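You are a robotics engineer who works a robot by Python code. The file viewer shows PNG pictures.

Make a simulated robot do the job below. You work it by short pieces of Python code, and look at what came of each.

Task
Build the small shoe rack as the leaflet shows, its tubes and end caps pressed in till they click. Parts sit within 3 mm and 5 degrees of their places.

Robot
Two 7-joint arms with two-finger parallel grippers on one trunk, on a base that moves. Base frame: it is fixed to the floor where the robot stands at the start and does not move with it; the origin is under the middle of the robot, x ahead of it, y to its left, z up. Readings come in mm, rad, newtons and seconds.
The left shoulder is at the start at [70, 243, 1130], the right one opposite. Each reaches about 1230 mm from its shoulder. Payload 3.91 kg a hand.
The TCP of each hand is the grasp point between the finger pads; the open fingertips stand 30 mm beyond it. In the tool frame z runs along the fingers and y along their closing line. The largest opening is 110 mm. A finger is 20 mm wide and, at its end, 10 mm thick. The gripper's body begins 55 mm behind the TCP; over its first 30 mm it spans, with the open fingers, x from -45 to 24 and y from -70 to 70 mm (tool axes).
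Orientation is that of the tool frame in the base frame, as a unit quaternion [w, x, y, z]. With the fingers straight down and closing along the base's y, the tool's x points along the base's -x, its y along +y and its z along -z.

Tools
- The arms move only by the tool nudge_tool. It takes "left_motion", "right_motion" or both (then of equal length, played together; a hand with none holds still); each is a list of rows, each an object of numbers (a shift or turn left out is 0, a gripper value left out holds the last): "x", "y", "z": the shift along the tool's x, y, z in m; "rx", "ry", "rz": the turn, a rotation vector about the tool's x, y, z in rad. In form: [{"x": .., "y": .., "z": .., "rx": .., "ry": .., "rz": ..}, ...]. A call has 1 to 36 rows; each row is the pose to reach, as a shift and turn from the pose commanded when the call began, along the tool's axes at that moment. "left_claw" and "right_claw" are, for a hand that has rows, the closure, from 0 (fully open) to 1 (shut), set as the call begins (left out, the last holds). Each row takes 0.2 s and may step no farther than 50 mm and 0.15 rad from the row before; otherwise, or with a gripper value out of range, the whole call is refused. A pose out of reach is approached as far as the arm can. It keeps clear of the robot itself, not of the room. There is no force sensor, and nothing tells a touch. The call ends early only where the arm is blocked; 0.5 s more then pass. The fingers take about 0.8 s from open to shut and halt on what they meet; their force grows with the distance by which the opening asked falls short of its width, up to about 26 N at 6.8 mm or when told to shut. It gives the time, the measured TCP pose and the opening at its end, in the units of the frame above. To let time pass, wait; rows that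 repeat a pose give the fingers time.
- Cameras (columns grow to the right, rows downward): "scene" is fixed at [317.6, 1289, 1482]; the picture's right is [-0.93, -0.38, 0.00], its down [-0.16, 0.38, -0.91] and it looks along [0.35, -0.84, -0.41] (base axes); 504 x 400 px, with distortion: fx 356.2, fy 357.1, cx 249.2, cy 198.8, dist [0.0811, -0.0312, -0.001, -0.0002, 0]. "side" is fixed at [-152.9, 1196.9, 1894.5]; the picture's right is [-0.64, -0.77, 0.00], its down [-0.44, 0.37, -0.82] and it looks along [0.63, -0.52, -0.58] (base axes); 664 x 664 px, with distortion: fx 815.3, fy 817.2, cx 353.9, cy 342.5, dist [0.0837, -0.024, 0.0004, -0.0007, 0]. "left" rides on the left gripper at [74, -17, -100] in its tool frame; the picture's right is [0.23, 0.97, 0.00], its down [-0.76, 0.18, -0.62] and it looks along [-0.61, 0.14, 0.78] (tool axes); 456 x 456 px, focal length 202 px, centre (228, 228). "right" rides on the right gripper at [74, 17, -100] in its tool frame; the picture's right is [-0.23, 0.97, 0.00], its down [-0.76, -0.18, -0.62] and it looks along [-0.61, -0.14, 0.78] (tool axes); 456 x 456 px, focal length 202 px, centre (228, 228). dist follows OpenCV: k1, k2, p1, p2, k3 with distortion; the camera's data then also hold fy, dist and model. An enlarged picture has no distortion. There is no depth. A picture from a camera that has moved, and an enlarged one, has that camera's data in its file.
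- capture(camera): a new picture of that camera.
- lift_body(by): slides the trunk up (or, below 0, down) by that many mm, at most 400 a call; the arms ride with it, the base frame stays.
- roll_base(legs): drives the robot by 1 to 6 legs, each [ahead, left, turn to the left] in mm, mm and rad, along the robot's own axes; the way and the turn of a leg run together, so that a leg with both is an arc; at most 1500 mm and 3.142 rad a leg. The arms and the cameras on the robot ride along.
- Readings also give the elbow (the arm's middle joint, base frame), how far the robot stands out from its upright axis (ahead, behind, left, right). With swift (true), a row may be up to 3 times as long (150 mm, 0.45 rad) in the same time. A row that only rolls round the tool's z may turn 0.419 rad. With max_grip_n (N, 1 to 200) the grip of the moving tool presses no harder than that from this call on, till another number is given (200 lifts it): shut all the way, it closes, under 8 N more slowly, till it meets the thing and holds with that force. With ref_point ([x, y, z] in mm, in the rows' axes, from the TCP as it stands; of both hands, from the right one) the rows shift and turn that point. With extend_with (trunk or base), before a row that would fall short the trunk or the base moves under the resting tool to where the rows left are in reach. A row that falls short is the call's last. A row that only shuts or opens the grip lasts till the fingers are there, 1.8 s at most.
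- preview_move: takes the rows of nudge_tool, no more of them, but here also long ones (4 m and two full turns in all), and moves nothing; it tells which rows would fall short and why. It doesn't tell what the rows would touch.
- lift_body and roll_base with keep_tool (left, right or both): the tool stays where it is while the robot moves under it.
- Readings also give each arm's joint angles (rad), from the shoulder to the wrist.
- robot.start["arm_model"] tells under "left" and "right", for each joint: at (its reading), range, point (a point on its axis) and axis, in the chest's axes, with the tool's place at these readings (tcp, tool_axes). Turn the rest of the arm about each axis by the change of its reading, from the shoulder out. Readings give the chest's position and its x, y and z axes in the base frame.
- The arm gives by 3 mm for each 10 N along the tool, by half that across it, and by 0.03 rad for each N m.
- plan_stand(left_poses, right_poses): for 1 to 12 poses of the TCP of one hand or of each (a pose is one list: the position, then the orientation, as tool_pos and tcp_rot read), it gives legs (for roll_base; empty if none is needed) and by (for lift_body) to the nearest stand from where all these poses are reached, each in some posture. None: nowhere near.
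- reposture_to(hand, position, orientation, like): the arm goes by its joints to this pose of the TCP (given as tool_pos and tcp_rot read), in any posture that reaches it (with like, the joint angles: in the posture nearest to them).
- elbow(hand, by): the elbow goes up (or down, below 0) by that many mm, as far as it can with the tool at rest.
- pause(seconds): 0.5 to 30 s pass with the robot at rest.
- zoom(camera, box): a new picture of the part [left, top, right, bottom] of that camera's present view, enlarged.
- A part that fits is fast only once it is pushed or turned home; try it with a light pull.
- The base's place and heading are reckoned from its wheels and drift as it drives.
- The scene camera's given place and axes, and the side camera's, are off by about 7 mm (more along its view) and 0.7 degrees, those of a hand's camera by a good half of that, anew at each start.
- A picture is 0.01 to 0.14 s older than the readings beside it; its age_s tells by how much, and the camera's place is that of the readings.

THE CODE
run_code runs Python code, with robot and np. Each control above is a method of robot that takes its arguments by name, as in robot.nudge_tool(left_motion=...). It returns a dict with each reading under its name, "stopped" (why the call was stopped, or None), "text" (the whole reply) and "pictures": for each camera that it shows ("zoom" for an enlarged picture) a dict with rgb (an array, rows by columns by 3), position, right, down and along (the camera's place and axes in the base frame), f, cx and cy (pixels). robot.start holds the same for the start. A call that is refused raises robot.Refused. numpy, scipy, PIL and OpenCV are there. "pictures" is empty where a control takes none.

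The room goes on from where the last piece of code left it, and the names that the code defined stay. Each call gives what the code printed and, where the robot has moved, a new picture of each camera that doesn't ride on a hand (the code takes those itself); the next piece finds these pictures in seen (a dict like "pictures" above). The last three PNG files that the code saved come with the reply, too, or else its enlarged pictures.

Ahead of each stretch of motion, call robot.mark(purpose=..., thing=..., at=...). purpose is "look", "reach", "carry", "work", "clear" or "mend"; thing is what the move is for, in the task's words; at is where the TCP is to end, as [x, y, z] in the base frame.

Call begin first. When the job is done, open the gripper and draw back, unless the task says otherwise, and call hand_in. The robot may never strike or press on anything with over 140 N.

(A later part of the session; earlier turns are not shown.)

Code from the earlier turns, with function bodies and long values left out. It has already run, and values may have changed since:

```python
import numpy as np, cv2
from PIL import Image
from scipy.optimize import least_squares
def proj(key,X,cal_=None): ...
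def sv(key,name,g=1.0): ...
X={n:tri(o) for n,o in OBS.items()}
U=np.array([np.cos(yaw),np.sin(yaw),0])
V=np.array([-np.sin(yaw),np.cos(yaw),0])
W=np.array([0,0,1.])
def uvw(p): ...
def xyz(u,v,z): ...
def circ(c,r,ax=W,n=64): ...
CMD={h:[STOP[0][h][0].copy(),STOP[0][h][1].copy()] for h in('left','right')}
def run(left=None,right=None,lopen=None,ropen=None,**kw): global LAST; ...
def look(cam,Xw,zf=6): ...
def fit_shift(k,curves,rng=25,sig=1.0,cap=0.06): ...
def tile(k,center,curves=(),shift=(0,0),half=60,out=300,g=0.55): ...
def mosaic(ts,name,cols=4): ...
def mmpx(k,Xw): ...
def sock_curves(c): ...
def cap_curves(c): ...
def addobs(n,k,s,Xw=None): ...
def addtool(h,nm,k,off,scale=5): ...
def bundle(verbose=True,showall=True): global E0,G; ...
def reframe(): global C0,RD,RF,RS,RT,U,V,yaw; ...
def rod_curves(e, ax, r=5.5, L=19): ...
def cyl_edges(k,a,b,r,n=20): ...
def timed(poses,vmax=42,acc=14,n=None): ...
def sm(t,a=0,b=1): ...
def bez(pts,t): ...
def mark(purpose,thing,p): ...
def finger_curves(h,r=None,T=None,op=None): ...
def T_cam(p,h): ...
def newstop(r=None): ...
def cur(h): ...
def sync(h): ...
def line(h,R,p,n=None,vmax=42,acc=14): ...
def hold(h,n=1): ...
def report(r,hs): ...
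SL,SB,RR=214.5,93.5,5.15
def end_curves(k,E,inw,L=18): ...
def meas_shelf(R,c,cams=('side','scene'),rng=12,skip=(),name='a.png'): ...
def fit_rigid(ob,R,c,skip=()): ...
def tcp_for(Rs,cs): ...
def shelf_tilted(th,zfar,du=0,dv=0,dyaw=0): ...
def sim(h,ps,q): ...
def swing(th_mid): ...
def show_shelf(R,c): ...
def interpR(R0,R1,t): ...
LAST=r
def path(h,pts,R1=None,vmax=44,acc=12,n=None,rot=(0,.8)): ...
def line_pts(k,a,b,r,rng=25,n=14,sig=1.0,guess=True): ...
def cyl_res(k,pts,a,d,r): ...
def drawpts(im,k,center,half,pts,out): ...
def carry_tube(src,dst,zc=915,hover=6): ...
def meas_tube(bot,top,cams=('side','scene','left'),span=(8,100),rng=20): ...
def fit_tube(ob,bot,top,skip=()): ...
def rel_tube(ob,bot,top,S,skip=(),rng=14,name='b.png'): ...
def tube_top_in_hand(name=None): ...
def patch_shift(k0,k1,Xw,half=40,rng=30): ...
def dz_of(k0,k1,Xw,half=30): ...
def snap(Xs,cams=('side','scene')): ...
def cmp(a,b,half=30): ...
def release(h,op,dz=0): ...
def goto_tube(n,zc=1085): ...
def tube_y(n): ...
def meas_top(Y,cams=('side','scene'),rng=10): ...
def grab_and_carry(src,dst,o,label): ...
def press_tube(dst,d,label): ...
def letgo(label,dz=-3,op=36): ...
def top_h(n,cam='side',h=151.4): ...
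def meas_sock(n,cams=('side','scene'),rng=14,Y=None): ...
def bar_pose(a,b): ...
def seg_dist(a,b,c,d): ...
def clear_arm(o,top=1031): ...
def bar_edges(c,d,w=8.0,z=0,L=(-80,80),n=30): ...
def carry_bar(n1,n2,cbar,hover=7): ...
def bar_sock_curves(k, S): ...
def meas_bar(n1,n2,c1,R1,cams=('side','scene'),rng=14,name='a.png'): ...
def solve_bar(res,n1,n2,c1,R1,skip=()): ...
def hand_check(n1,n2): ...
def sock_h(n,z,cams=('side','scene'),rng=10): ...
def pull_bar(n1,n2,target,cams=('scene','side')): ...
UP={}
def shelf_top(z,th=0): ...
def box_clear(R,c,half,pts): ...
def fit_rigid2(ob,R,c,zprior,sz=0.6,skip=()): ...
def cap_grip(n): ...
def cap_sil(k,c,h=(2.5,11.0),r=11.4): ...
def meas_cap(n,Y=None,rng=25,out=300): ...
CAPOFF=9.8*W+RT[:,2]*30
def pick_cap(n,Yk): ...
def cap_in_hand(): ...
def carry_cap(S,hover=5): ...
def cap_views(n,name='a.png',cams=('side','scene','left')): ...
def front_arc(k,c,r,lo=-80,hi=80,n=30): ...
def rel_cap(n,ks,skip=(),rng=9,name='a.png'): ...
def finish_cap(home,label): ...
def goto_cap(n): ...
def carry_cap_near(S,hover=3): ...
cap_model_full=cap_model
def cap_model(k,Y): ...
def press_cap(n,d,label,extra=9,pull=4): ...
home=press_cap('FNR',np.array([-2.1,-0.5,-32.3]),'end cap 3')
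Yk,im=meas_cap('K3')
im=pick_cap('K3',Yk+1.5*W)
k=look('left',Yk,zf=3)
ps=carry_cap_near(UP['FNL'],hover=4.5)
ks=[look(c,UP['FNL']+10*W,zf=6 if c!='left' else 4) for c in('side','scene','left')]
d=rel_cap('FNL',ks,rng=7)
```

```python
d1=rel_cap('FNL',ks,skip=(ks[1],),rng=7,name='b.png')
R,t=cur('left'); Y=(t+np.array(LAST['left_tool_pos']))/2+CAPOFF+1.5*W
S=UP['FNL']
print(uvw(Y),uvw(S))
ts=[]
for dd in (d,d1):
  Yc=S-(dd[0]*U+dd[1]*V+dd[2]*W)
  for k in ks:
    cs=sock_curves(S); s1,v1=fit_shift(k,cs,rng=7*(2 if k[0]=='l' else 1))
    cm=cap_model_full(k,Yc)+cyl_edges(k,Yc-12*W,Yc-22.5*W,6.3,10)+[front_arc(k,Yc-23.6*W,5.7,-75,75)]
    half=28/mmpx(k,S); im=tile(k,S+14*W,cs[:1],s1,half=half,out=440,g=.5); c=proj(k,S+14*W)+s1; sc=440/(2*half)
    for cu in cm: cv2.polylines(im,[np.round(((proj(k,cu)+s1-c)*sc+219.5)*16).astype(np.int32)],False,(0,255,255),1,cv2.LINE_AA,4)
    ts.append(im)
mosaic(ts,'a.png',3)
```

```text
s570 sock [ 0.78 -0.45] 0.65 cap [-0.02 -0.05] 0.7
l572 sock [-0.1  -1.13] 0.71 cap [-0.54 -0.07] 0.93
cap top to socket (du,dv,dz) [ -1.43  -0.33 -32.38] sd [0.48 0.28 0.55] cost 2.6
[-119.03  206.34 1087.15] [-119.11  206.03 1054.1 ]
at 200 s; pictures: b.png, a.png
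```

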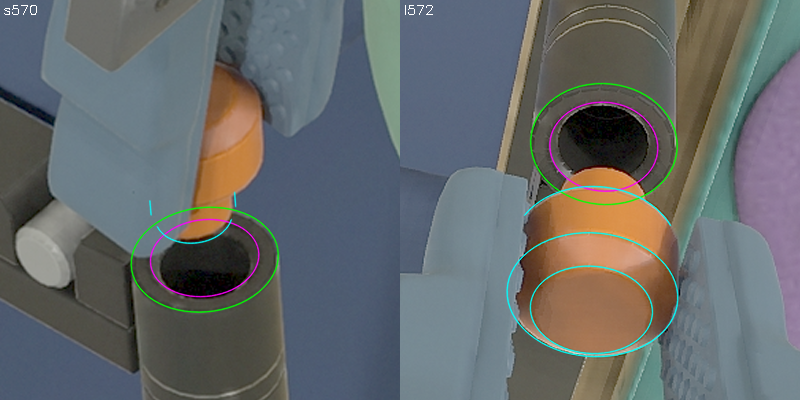

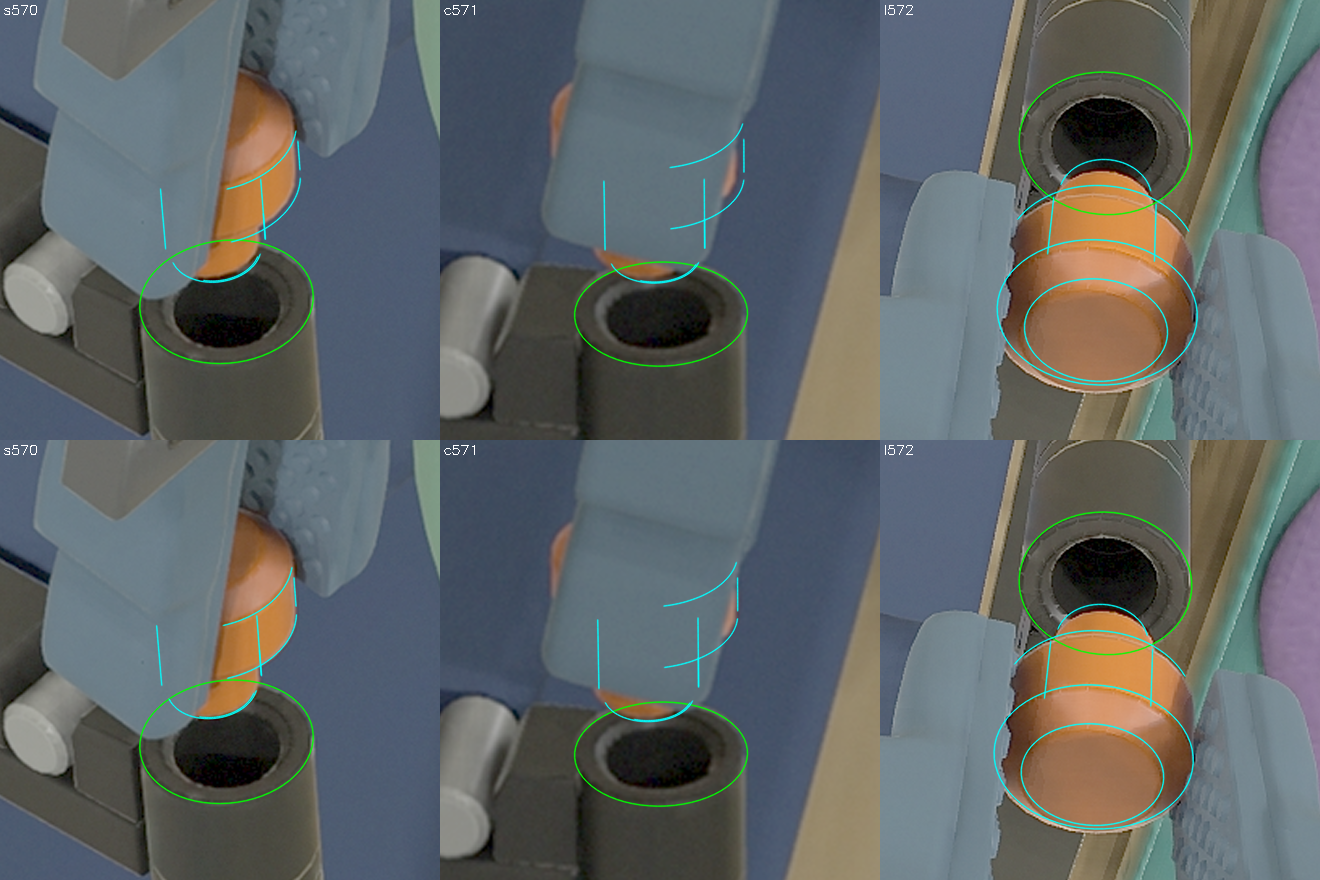

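```python
home=press_cap('FNL',np.array([-1.6,-0.3,-32.6]),'end cap 4')
```

```text
left uvw [-126.72  204.18 1085.3 ] read [-127.97  204.88 1083.4 ] err [ 1.02 -1.36  9.86] rot err [ 2.14 -4.26 -0.82] open 21.7 elbow [-602.  429. 1141.] q [1.693, 1.278, -1.407, 1.827, 1.559, -1.648, 0.546]
t 202.2 stop# 101 stopped None chest [-6.5, 59.1, 1111.4]
left uvw [-127.18  206.39 1090.1 ] read [-128.36  204.57 1089.3 ] err [0.56 0.85 1.66] rot err [ 2.16  5.46 -0.6 ] open 21.7 elbow [-599.  429. 1144.] q [1.696, 1.274, -1.4, 1.822, 1.566, -1.665, 0.546]
t 203.3 stop# 102 stopped None chest [-5.8, 60.8, 1111.5]
   s [-137.  231. 1132.] dz, lateral, match (5.26, -1.55, 0.95)
   c [-137.  231. 1132.] dz, lateral, match (4.15, -1.46, 0.98)
   s [-119.  206. 1030.] dz, lateral, match (4.14, -0.63, 0.95)
   c [-119.  206. 1030.] dz, lateral, match (3.85, -0.41, 0.86)
   s [-119.  206.  862.] dz, lateral, match (0.0, 0.05, 0.85)
   c [-119.  206.  862.] dz, lateral, match (7.15, -4.95, 0.83)
at 203 s; pictures: scene, side, a.png
```

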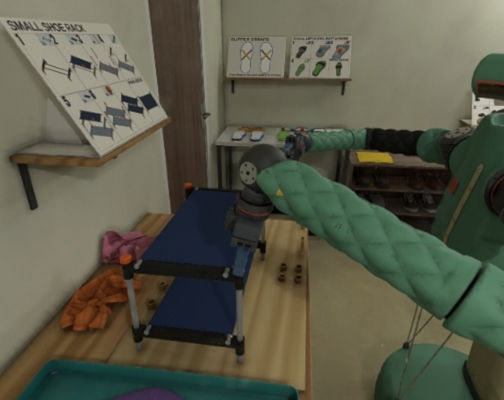

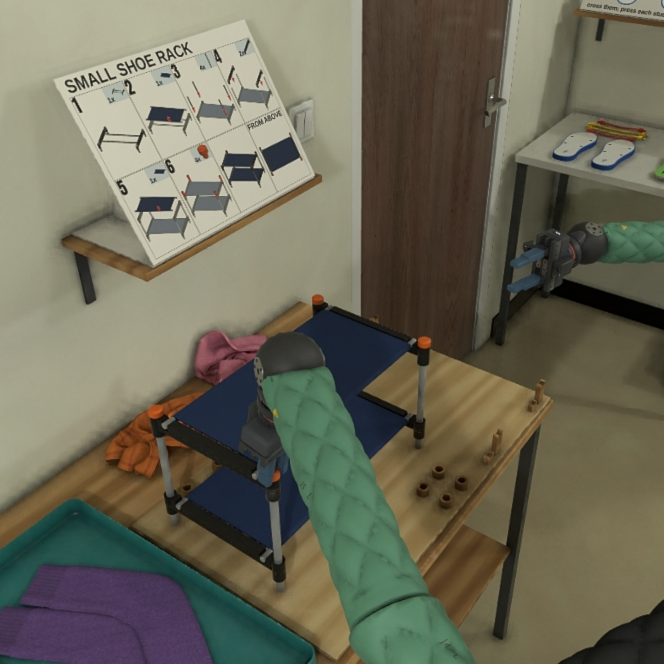

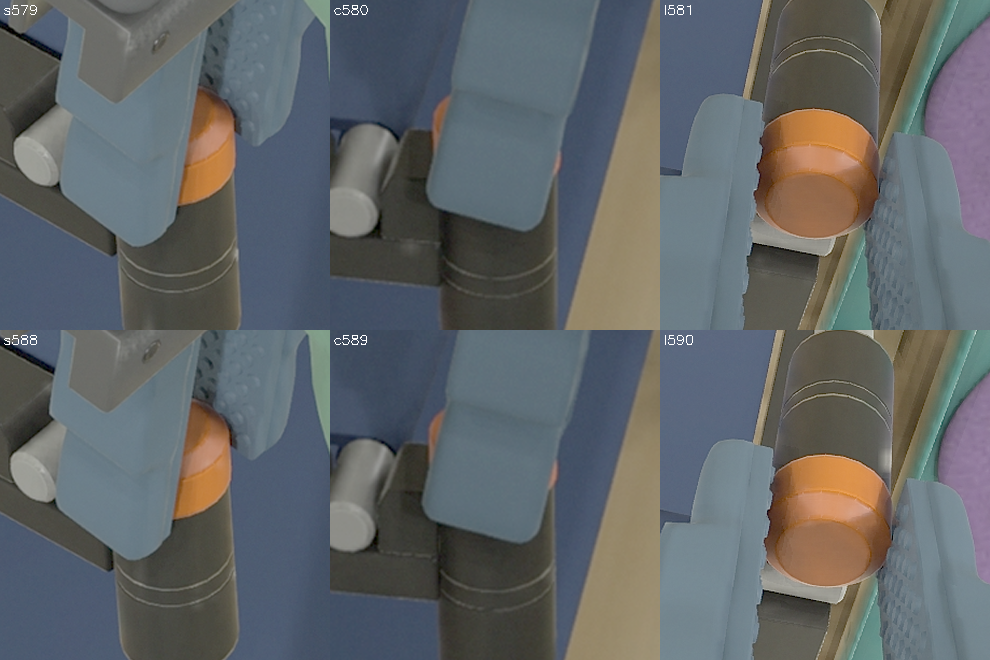

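```python
R,t=cur('left'); t=(t+np.array(LAST['left_tool_pos']))/2
S=UP['FNL']+4*W
ts=[]
for k in ('s588','c589','l590'):
    cv=[]
    for sg in(1,-1):
        cv.append(np.array([t+R@[x,sg*y,30] for x,y in[(-10,10.8),(10,10.8),(10,20.8),(-10,20.8),(-10,10.8)]]))
    cv.append(circ(S,11))
    ts.append(tile(k,S,cv,half=28/mmpx(k,S),out=440,g=.5))
mosaic(ts,'a.png',3); print(uvw(t+R@[0,0,30]),uvw(S))
```

```text
[-121.69  205.54 1060.32] [-119.11  206.03 1058.1 ]
at 203 s; pictures: a.png
```

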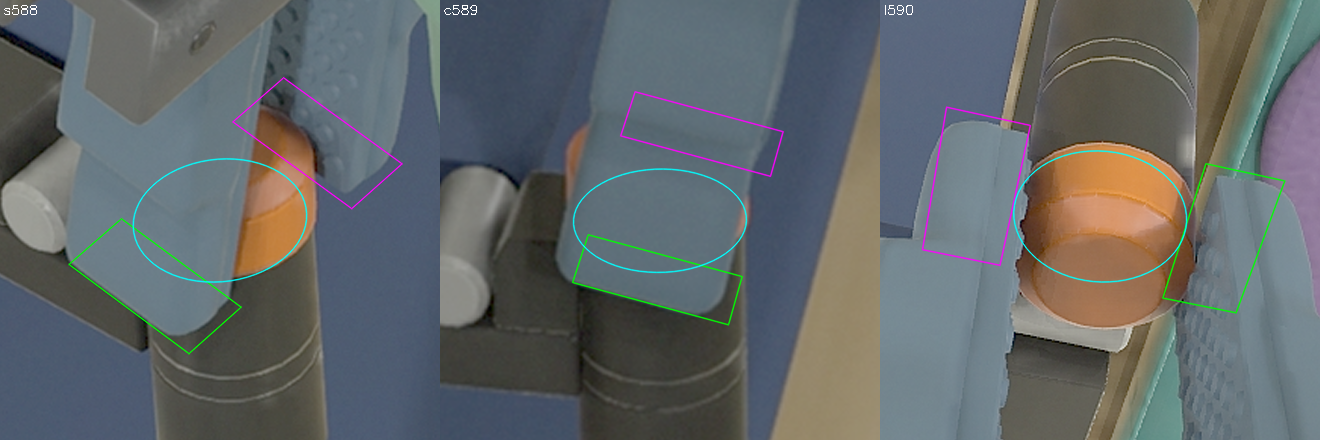

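```python
R,p=CMD['left']
up=home+35*W; end=xyz(-300,250,1170)
D=[(R,home-3.5*W+(up-home+3.5*W)*t) for t in np.linspace(0,1,6)[:-1]]+[(R,bez([up,up+45*W,end],t)) for t in np.linspace(0,1,80)]
ps=timed(D,vmax=40,acc=10); S_=sim('left',ps,LAST['left_joint angles']); print(len(ps),min(clear_arm(o,1066) for o in S_),S_[-1][0])
mark('work','end cap 4 (seat it again)',home); run(left=line('left',R,home-5*W,n=2))
mark('clear','end cap 4',end); run(left=hold('left'),lopen=44)
run(left=ps)
k=look('side',xyz(0,0,960),zf=2); sv(k,'a.png',.7)
k=look('scene',xyz(0,0,960),zf=2.2); sv(k,'b.png',.7)
```

```text
10 211.37513252898867 [ 1.79  1.55 -1.32  2.05  1.69 -1.79  0.52]
left uvw [-126.09  206.21 1085.59] read [-127.92  205.07 1083.6 ] err [1.65 0.67 6.15] rot err [ 0.82 -4.33 -0.52] open 21.7 elbow [-603.  433. 1140.] q [1.686, 1.279, -1.398, 1.826, 1.56, -1.648, 0.545]
t 204.0 stop# 103 stopped None chest [-7.0, 59.6, 1112.3]
left uvw [-126.86  206.74 1080.92] read [-128.24  205.88 1079.6 ] err [0.88 1.19 1.48] rot err [-0.26 -3.76  0.84] open 43.8 elbow [-604.  429. 1138.] q [1.682, 1.281, -1.401, 1.829, 1.559, -1.644, 0.545]
t 204.9 stop# 104 stopped None chest [-6.7, 59.5, 1111.1]
left uvw [-298.85  250.21 1171.42] read [-299.68  249.48 1170.3 ] err [1.15 0.21 1.42] rot err [-0.28  0.45 -0.01] open 43.8 elbow [-739.  465. 1135.] q [1.775, 1.536, -1.26, 2.054, 1.714, -1.836, 0.539]
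t 207.2 stop# 105 stopped None chest [-8.6, 61.0, 1114.1]
at 207 s; pictures: scene, side, a.png, b.png
```

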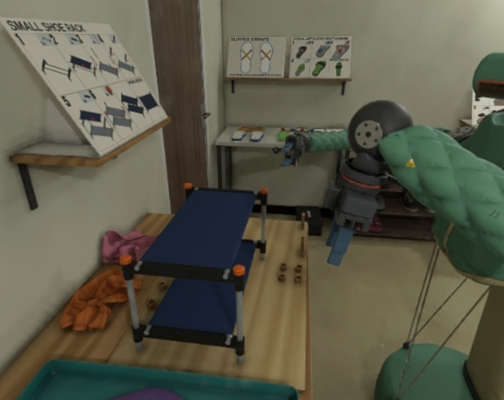

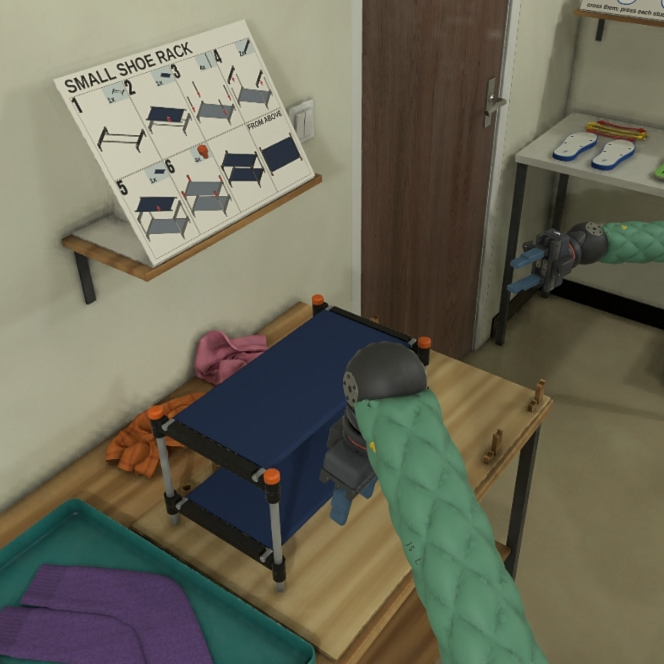

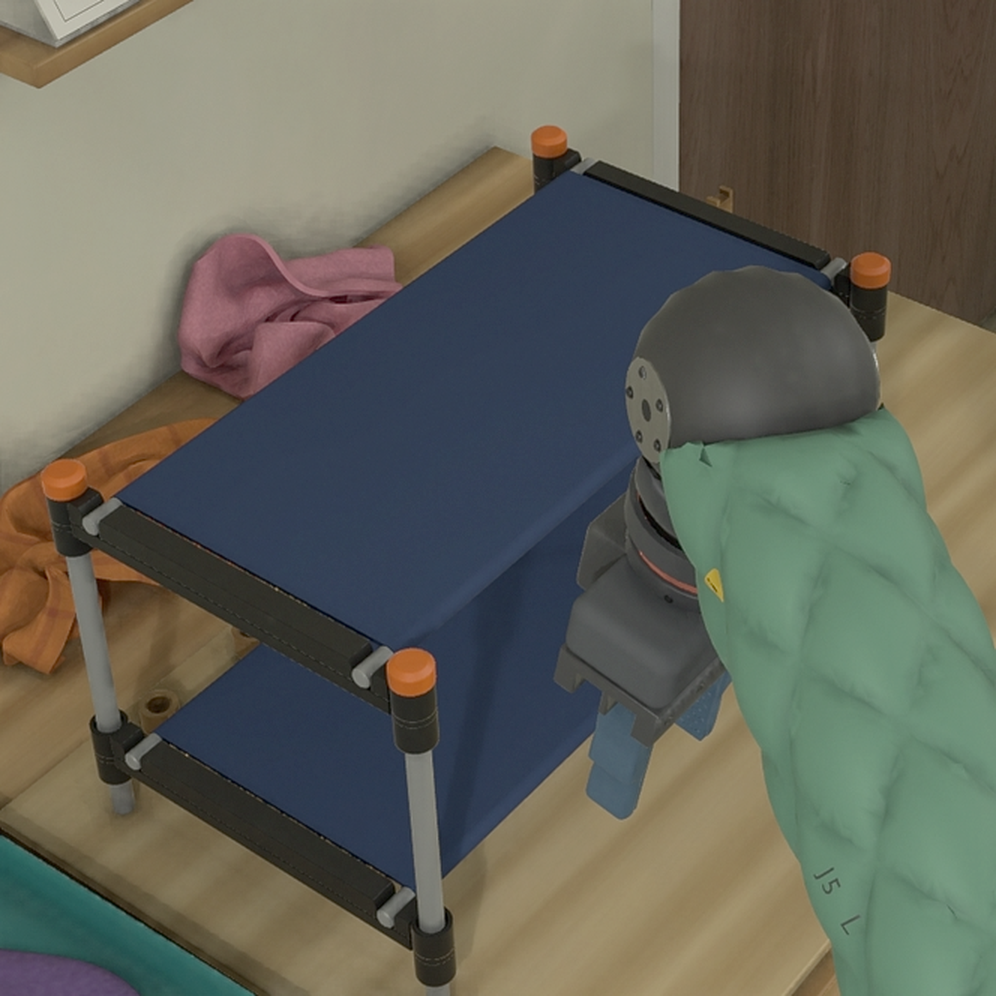

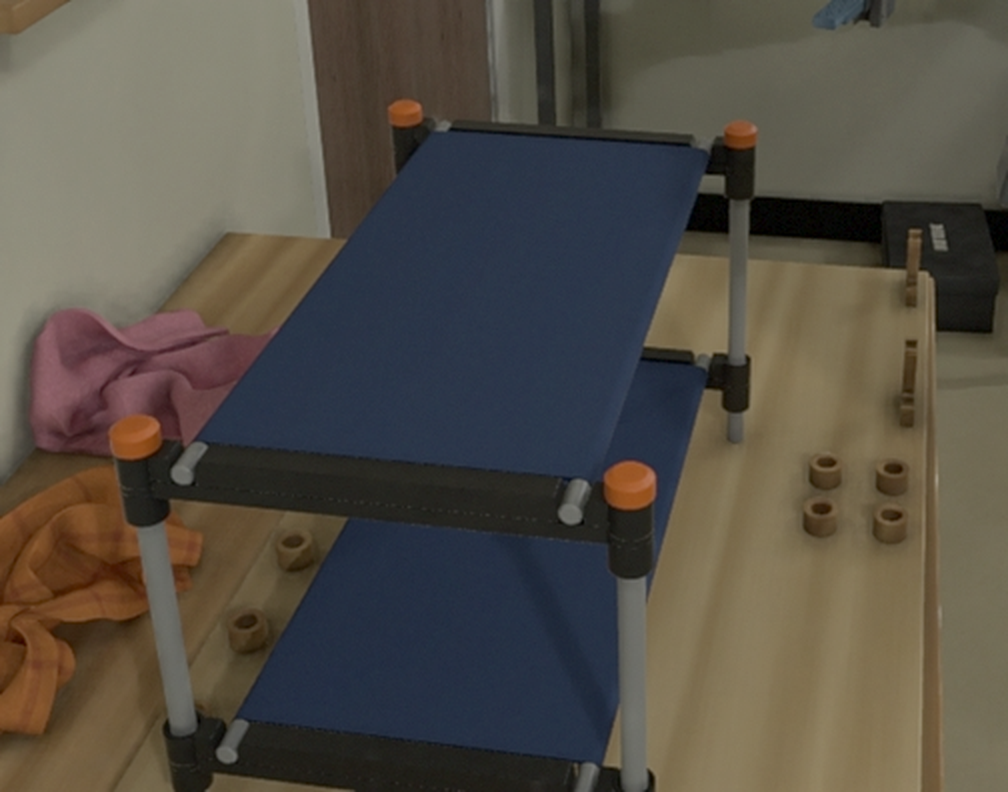

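```python
ts=[]
for cam in('side','scene'):
    for n in('FFL','FNL','FFR','FNR'):
        S=UP[n]; k=look(cam,S,zf=6)
        cv=[front_arc(k,S,11.3,-80,80),circ(S+11.6*W,8),front_arc(k,S-42*W,11,-70,70)]
        ts.append(tile(k,S-14*W,cv,half=42/mmpx(k,S),out=330,g=.5))
mosaic(ts,'a.png',4)
z=robot.zoom(camera='side',box=[45,10,335,300])['pictures']['zoom']; Image.fromarray(z['rgb']).resize((1000,1000),Image.LANCZOS).save('b.png')
```

```text
at 207 s; pictures: a.png, b.png
```

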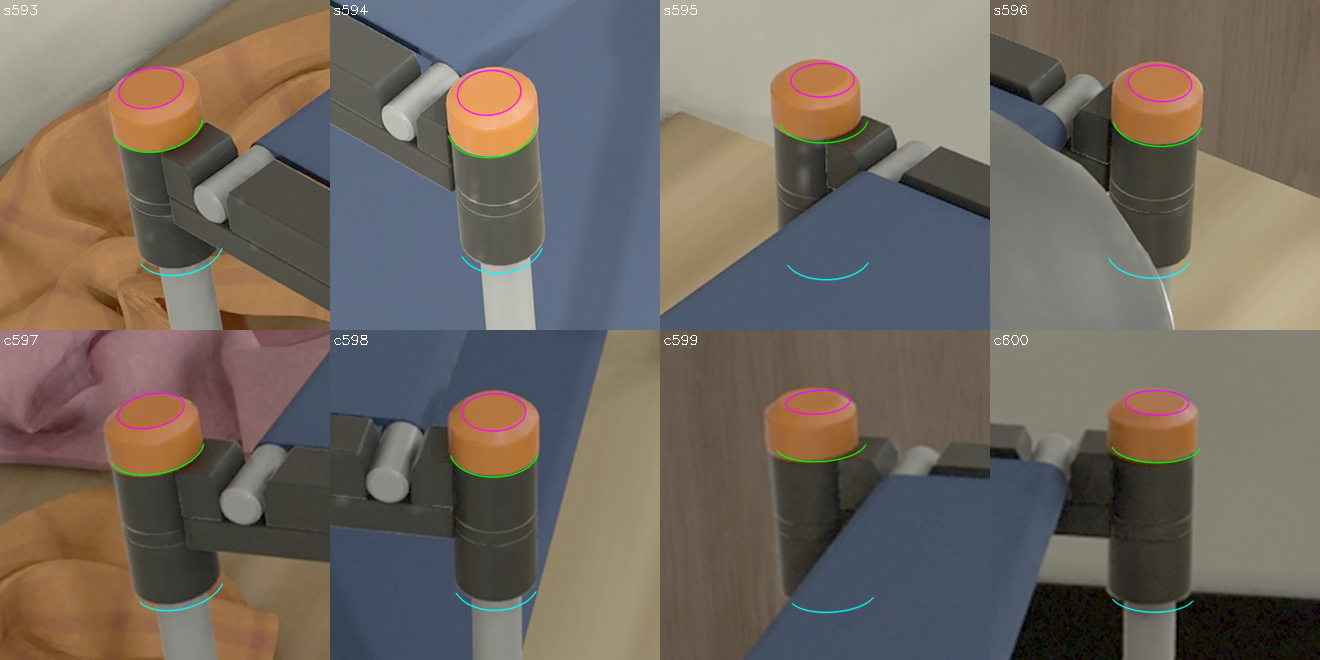

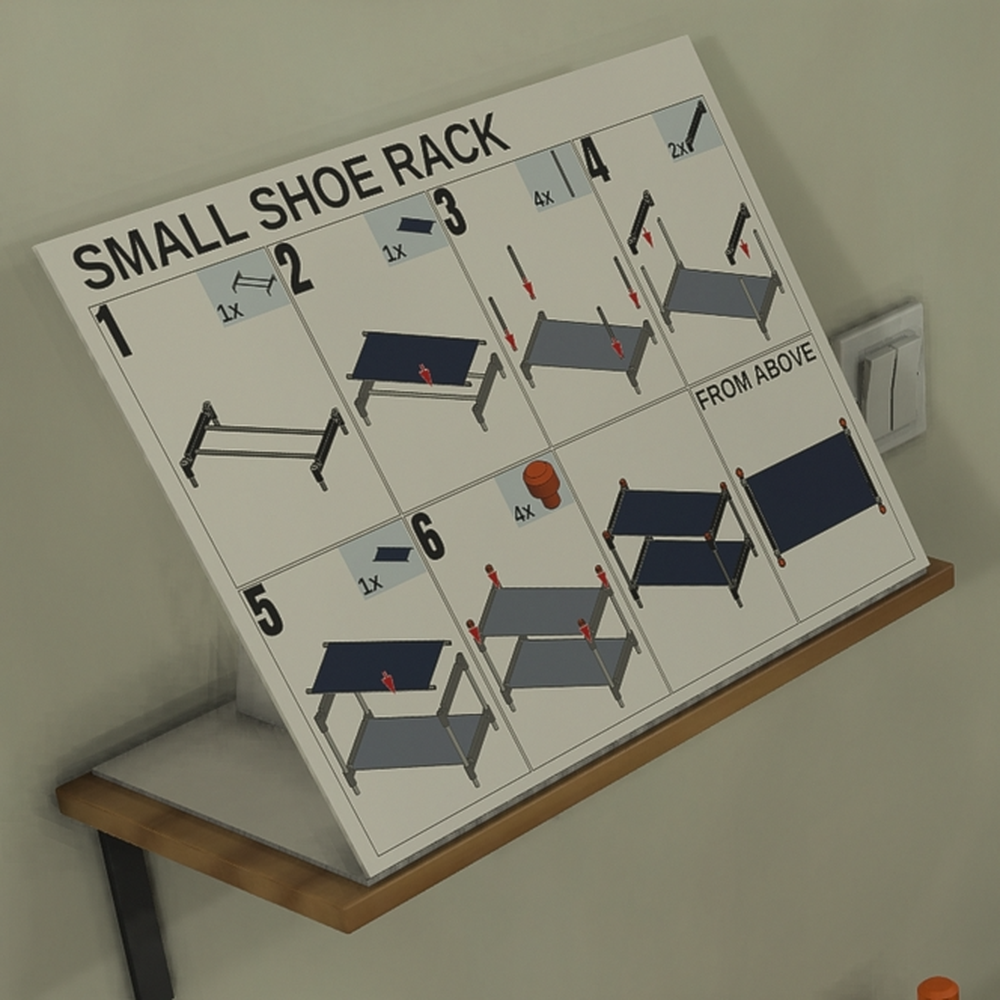

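```python
Re,ce=shelf_top(1045.5); ob=meas_shelf(Re,ce,rng=5,name='a.png')
good=[o for o in ob if o[3]>0.45]
Rt_,ct_=fit_rigid(good,Re,ce); show_shelf(Rt_,ct_); print('top shelf centre',uvw(ct_))
# cap tops by triangulation
caps={}
for n in UP:
    Y=UP[n]+11.6*W; obs=[]
    for cam in('side','scene'):
        k=look(cam,Y); cv=[circ(Y,8.0),front_arc(k,Y-11.6*W,11.3,-80,80)]+cyl_edges(k,Y-3*W,Y-11*W,11.4); s,v=fit_shift(k,cv,rng=6,cap=.04); obs.append((k,proj(k,Y)+s,v))
    r=least_squares(lambda x:np.concatenate([(proj(k,Y+x)-uv)*mmpx(k,Y) for k,uv,v in obs]),np.zeros(3)); caps[n]=Y+r.x; print(n,uvw(caps[n]),r.fun.round(2),[round(o[2],2) for o in obs])
print('centre of caps',uvw(np.mean(list(caps.values()),0)))
print([ (k,np.round(uvw(v),1)) for k,v in X.items() if k.startswith('F')])
```

```text
s601 [214.5  93.5   0. ] [-1.64 -1.33] 0.47
c602 [214.5  93.5   0. ] [-2.1  -1.21] 0.71
s603 [214.5 -93.5   0. ] [-1.19 -1.78] 0.61
c604 [214.5 -93.5   0. ] [-1.49 -1.13] 0.78
s605 [-214.5   93.5    0. ] [ 0.41 -0.46] 0.78
c606 [-214.5   93.5    0. ] [-0.69 -0.48] 0.86
s607 [-214.5  -93.5    0. ] [ 0.89 -0.84] 0.8
c608 [-214.5  -93.5    0. ] [-0.67 -1.03] 0.93
res [ 0.3 -0.2  0.1  0.3  0.1 -0.  -0.6 -0.  -0.3 -0.1  0.4  0.  -0.4 -0.1  0.3  0.2]
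[  92.89 -215.32 1045.31]
[ -94.11 -214.72 1045.2 ]
[  94.26  213.68 1046.16]
[ -92.74  214.28 1046.06]
top shelf centre [   0.07   -0.52 1045.68]
FNL [-118.64  204.92 1065.35] [-0.04 -0.15  0.08  0.13] [np.float64(0.94), np.float64(0.94)]
FFL [ 120.87  203.66 1064.87] [-0.04 -0.09  0.06  0.08] [np.float64(0.92), np.float64(0.97)]
FNR [-120.75 -203.99 1065.3 ] [-0.02 -0.07  0.04  0.06] [np.float64(0.96), np.float64(0.96)]
FFR [ 119.29 -206.37 1064.37] [ 0.01  0.02 -0.02 -0.02] [np.float64(0.93), np.float64(0.95)]
centre of caps [   0.19   -0.45 1064.97]
[('FNL', array([-120.6,  203.8,  880.1])), ('FFL', array([119.5, 204.9, 880. ])), ('FNR', array([-119.5, -204.6,  880. ])), ('FFR', array([ 119.3, -204.6,  880. ]))]
at 207 s; pictures: a.png
```

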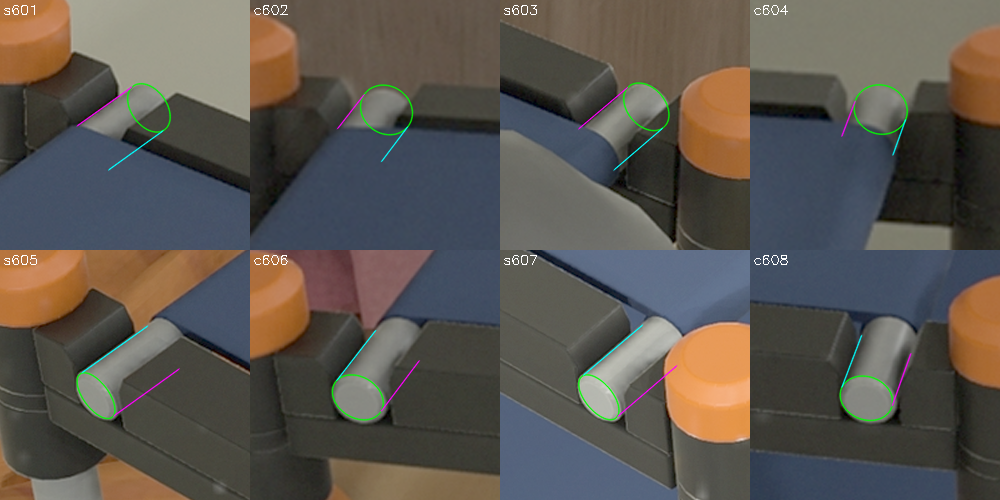

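```python
Re,ce=shelf_top(871.5); ce=xyz(0,0,871.5); ob=meas_shelf(Re,ce,rng=7,name='a.png')
ts=[];low={}
for n in('FNL','FFL','FNR'):
    Y=X[n]; obs=[]
    for cam in('side','scene'):
        k=look(cam,Y); cv=[front_arc(k,Y-0.3*W,11,-90,90),front_arc(k,Y-40*W,11,-60,60)]+cyl_edges(k,Y-3*W,Y-36*W,11); s,v=fit_shift(k,cv,rng=7,cap=.04); obs.append((k,proj(k,Y)+s,v)); ts.append(tile(k,Y-15*W,cv,s,half=40/mmpx(k,Y),out=280))
    r=least_squares(lambda x:np.concatenate([(proj(k,Y+x)-uv)*mmpx(k,Y) for k,uv,v in obs]),np.zeros(3)); low[n]=Y+r.x; print(n,uvw(low[n]),r.fun.round(2),[round(o[2],2) for o in obs])
mosaic(ts,'b.png',3)
```

```text
s617 [214.5  93.5   0. ] [2.36 1.52] 0.06
c618 [214.5  93.5   0. ] [0.45 0.62] 0.06
s619 [214.5 -93.5   0. ] [2.54 2.13] 0.06
c620 [214.5 -93.5   0. ] [0.71 0.27] 0.85
s621 [-214.5   93.5    0. ] [1.27 0.89] 0.8
c622 [-214.5   93.5    0. ] [1.46 0.3 ] 0.85
s623 [-214.5  -93.5    0. ] [1.92 0.6 ] 0.79
c624 [-214.5  -93.5    0. ] [ 1.86 -0.37] 0.96
FNL [-119.45  205.39  881.  ] [-0.01 -0.14  0.06  0.13] [np.float64(0.96), np.float64(0.93)]
FFL [120.14 204.21 880.14] [ 0.  0. -0. -0.] [np.float64(0.84), np.float64(0.8)]
FNR [-120.39 -208.79  878.83] [ 0.4   1.52 -0.82 -1.34] [np.float64(0.12), np.float64(0.94)]
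at 207 s; pictures: a.png, b.png
```

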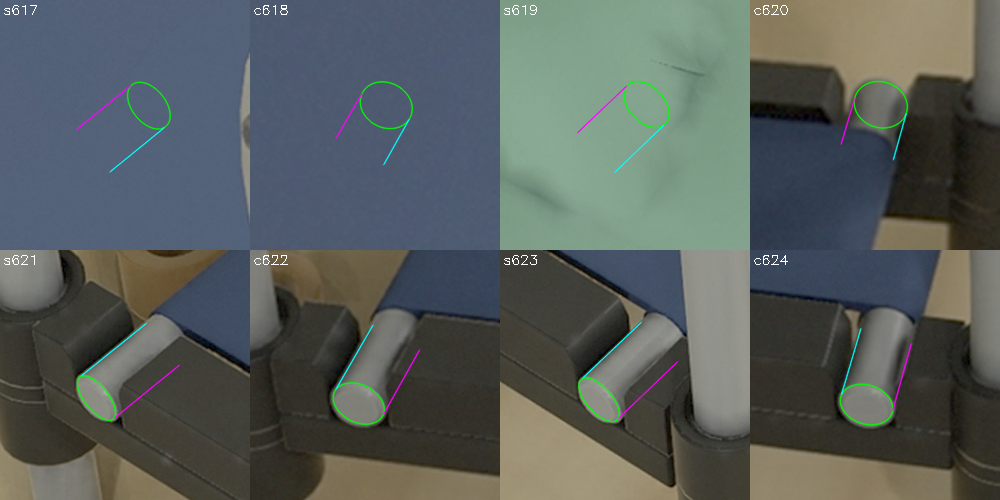

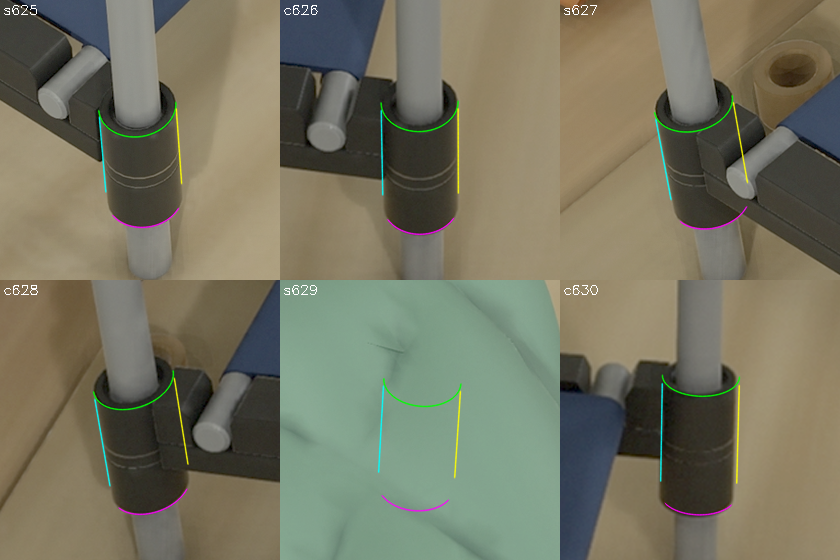

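```python
good=[o for o in ob if o[3]>0.45]
Rl_,cl_=fit_rigid(good,Re,ce); show_shelf(Rl_,cl_); print('lower shelf centre',uvw(cl_))
print('left rod ends mid',uvw(cl_+Rl_@[-SL,0,0]),'left sockets mid',uvw((low['FNL']+low['FFL'])/2),' top:',uvw(ct_+Rt_@[-SL,0,0]),uvw((caps['FNL']+caps['FFL'])/2))
print(LAST['left_opening'],LAST['right_opening'],uvw(np.array(LAST['left_tool_pos'])),uvw(np.array(LAST['right_tool_pos'])))
Image.fromarray(seen['scene']['rgb']).resize((1008,800),Image.LANCZOS).save('a.png')
```

```text
res [-0.1 -0.   0.  -0.   0.3 -0.  -0.2 -0.1  0.   0.1]
[  91.42 -215.16  870.  ]
[ -95.58 -214.39  870.16]
[ 93.19 213.83 872.14]
[-93.81 214.6  872.29]
lower shelf centre [ -1.2   -0.28 871.15]
left rod ends mid [ -0.31 214.21 872.21] left sockets mid [  0.35 204.8  880.57]  top: [   0.76  213.98 1046.11] [   1.12  204.29 1065.11]
43.8 43.9 [-299.68  249.48 1170.3 ] [-168.89 -487.34 1080.4 ]
at 207 s; pictures: a.png
```

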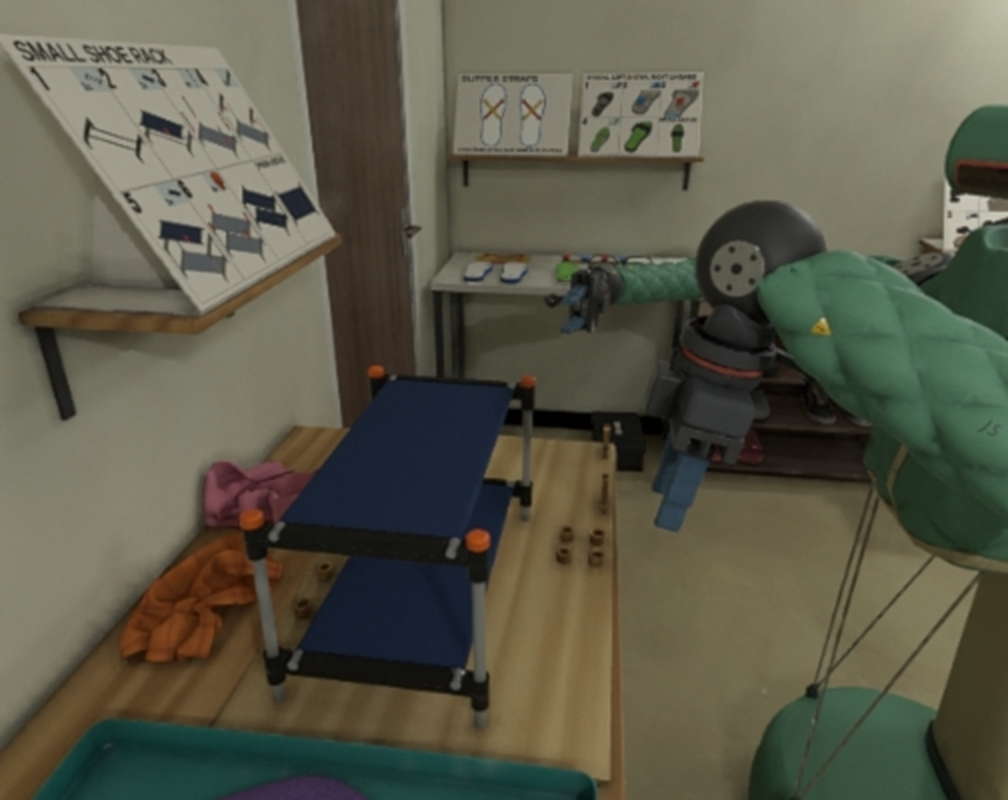

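Request:
hand_in()

```text
Handed in.
```

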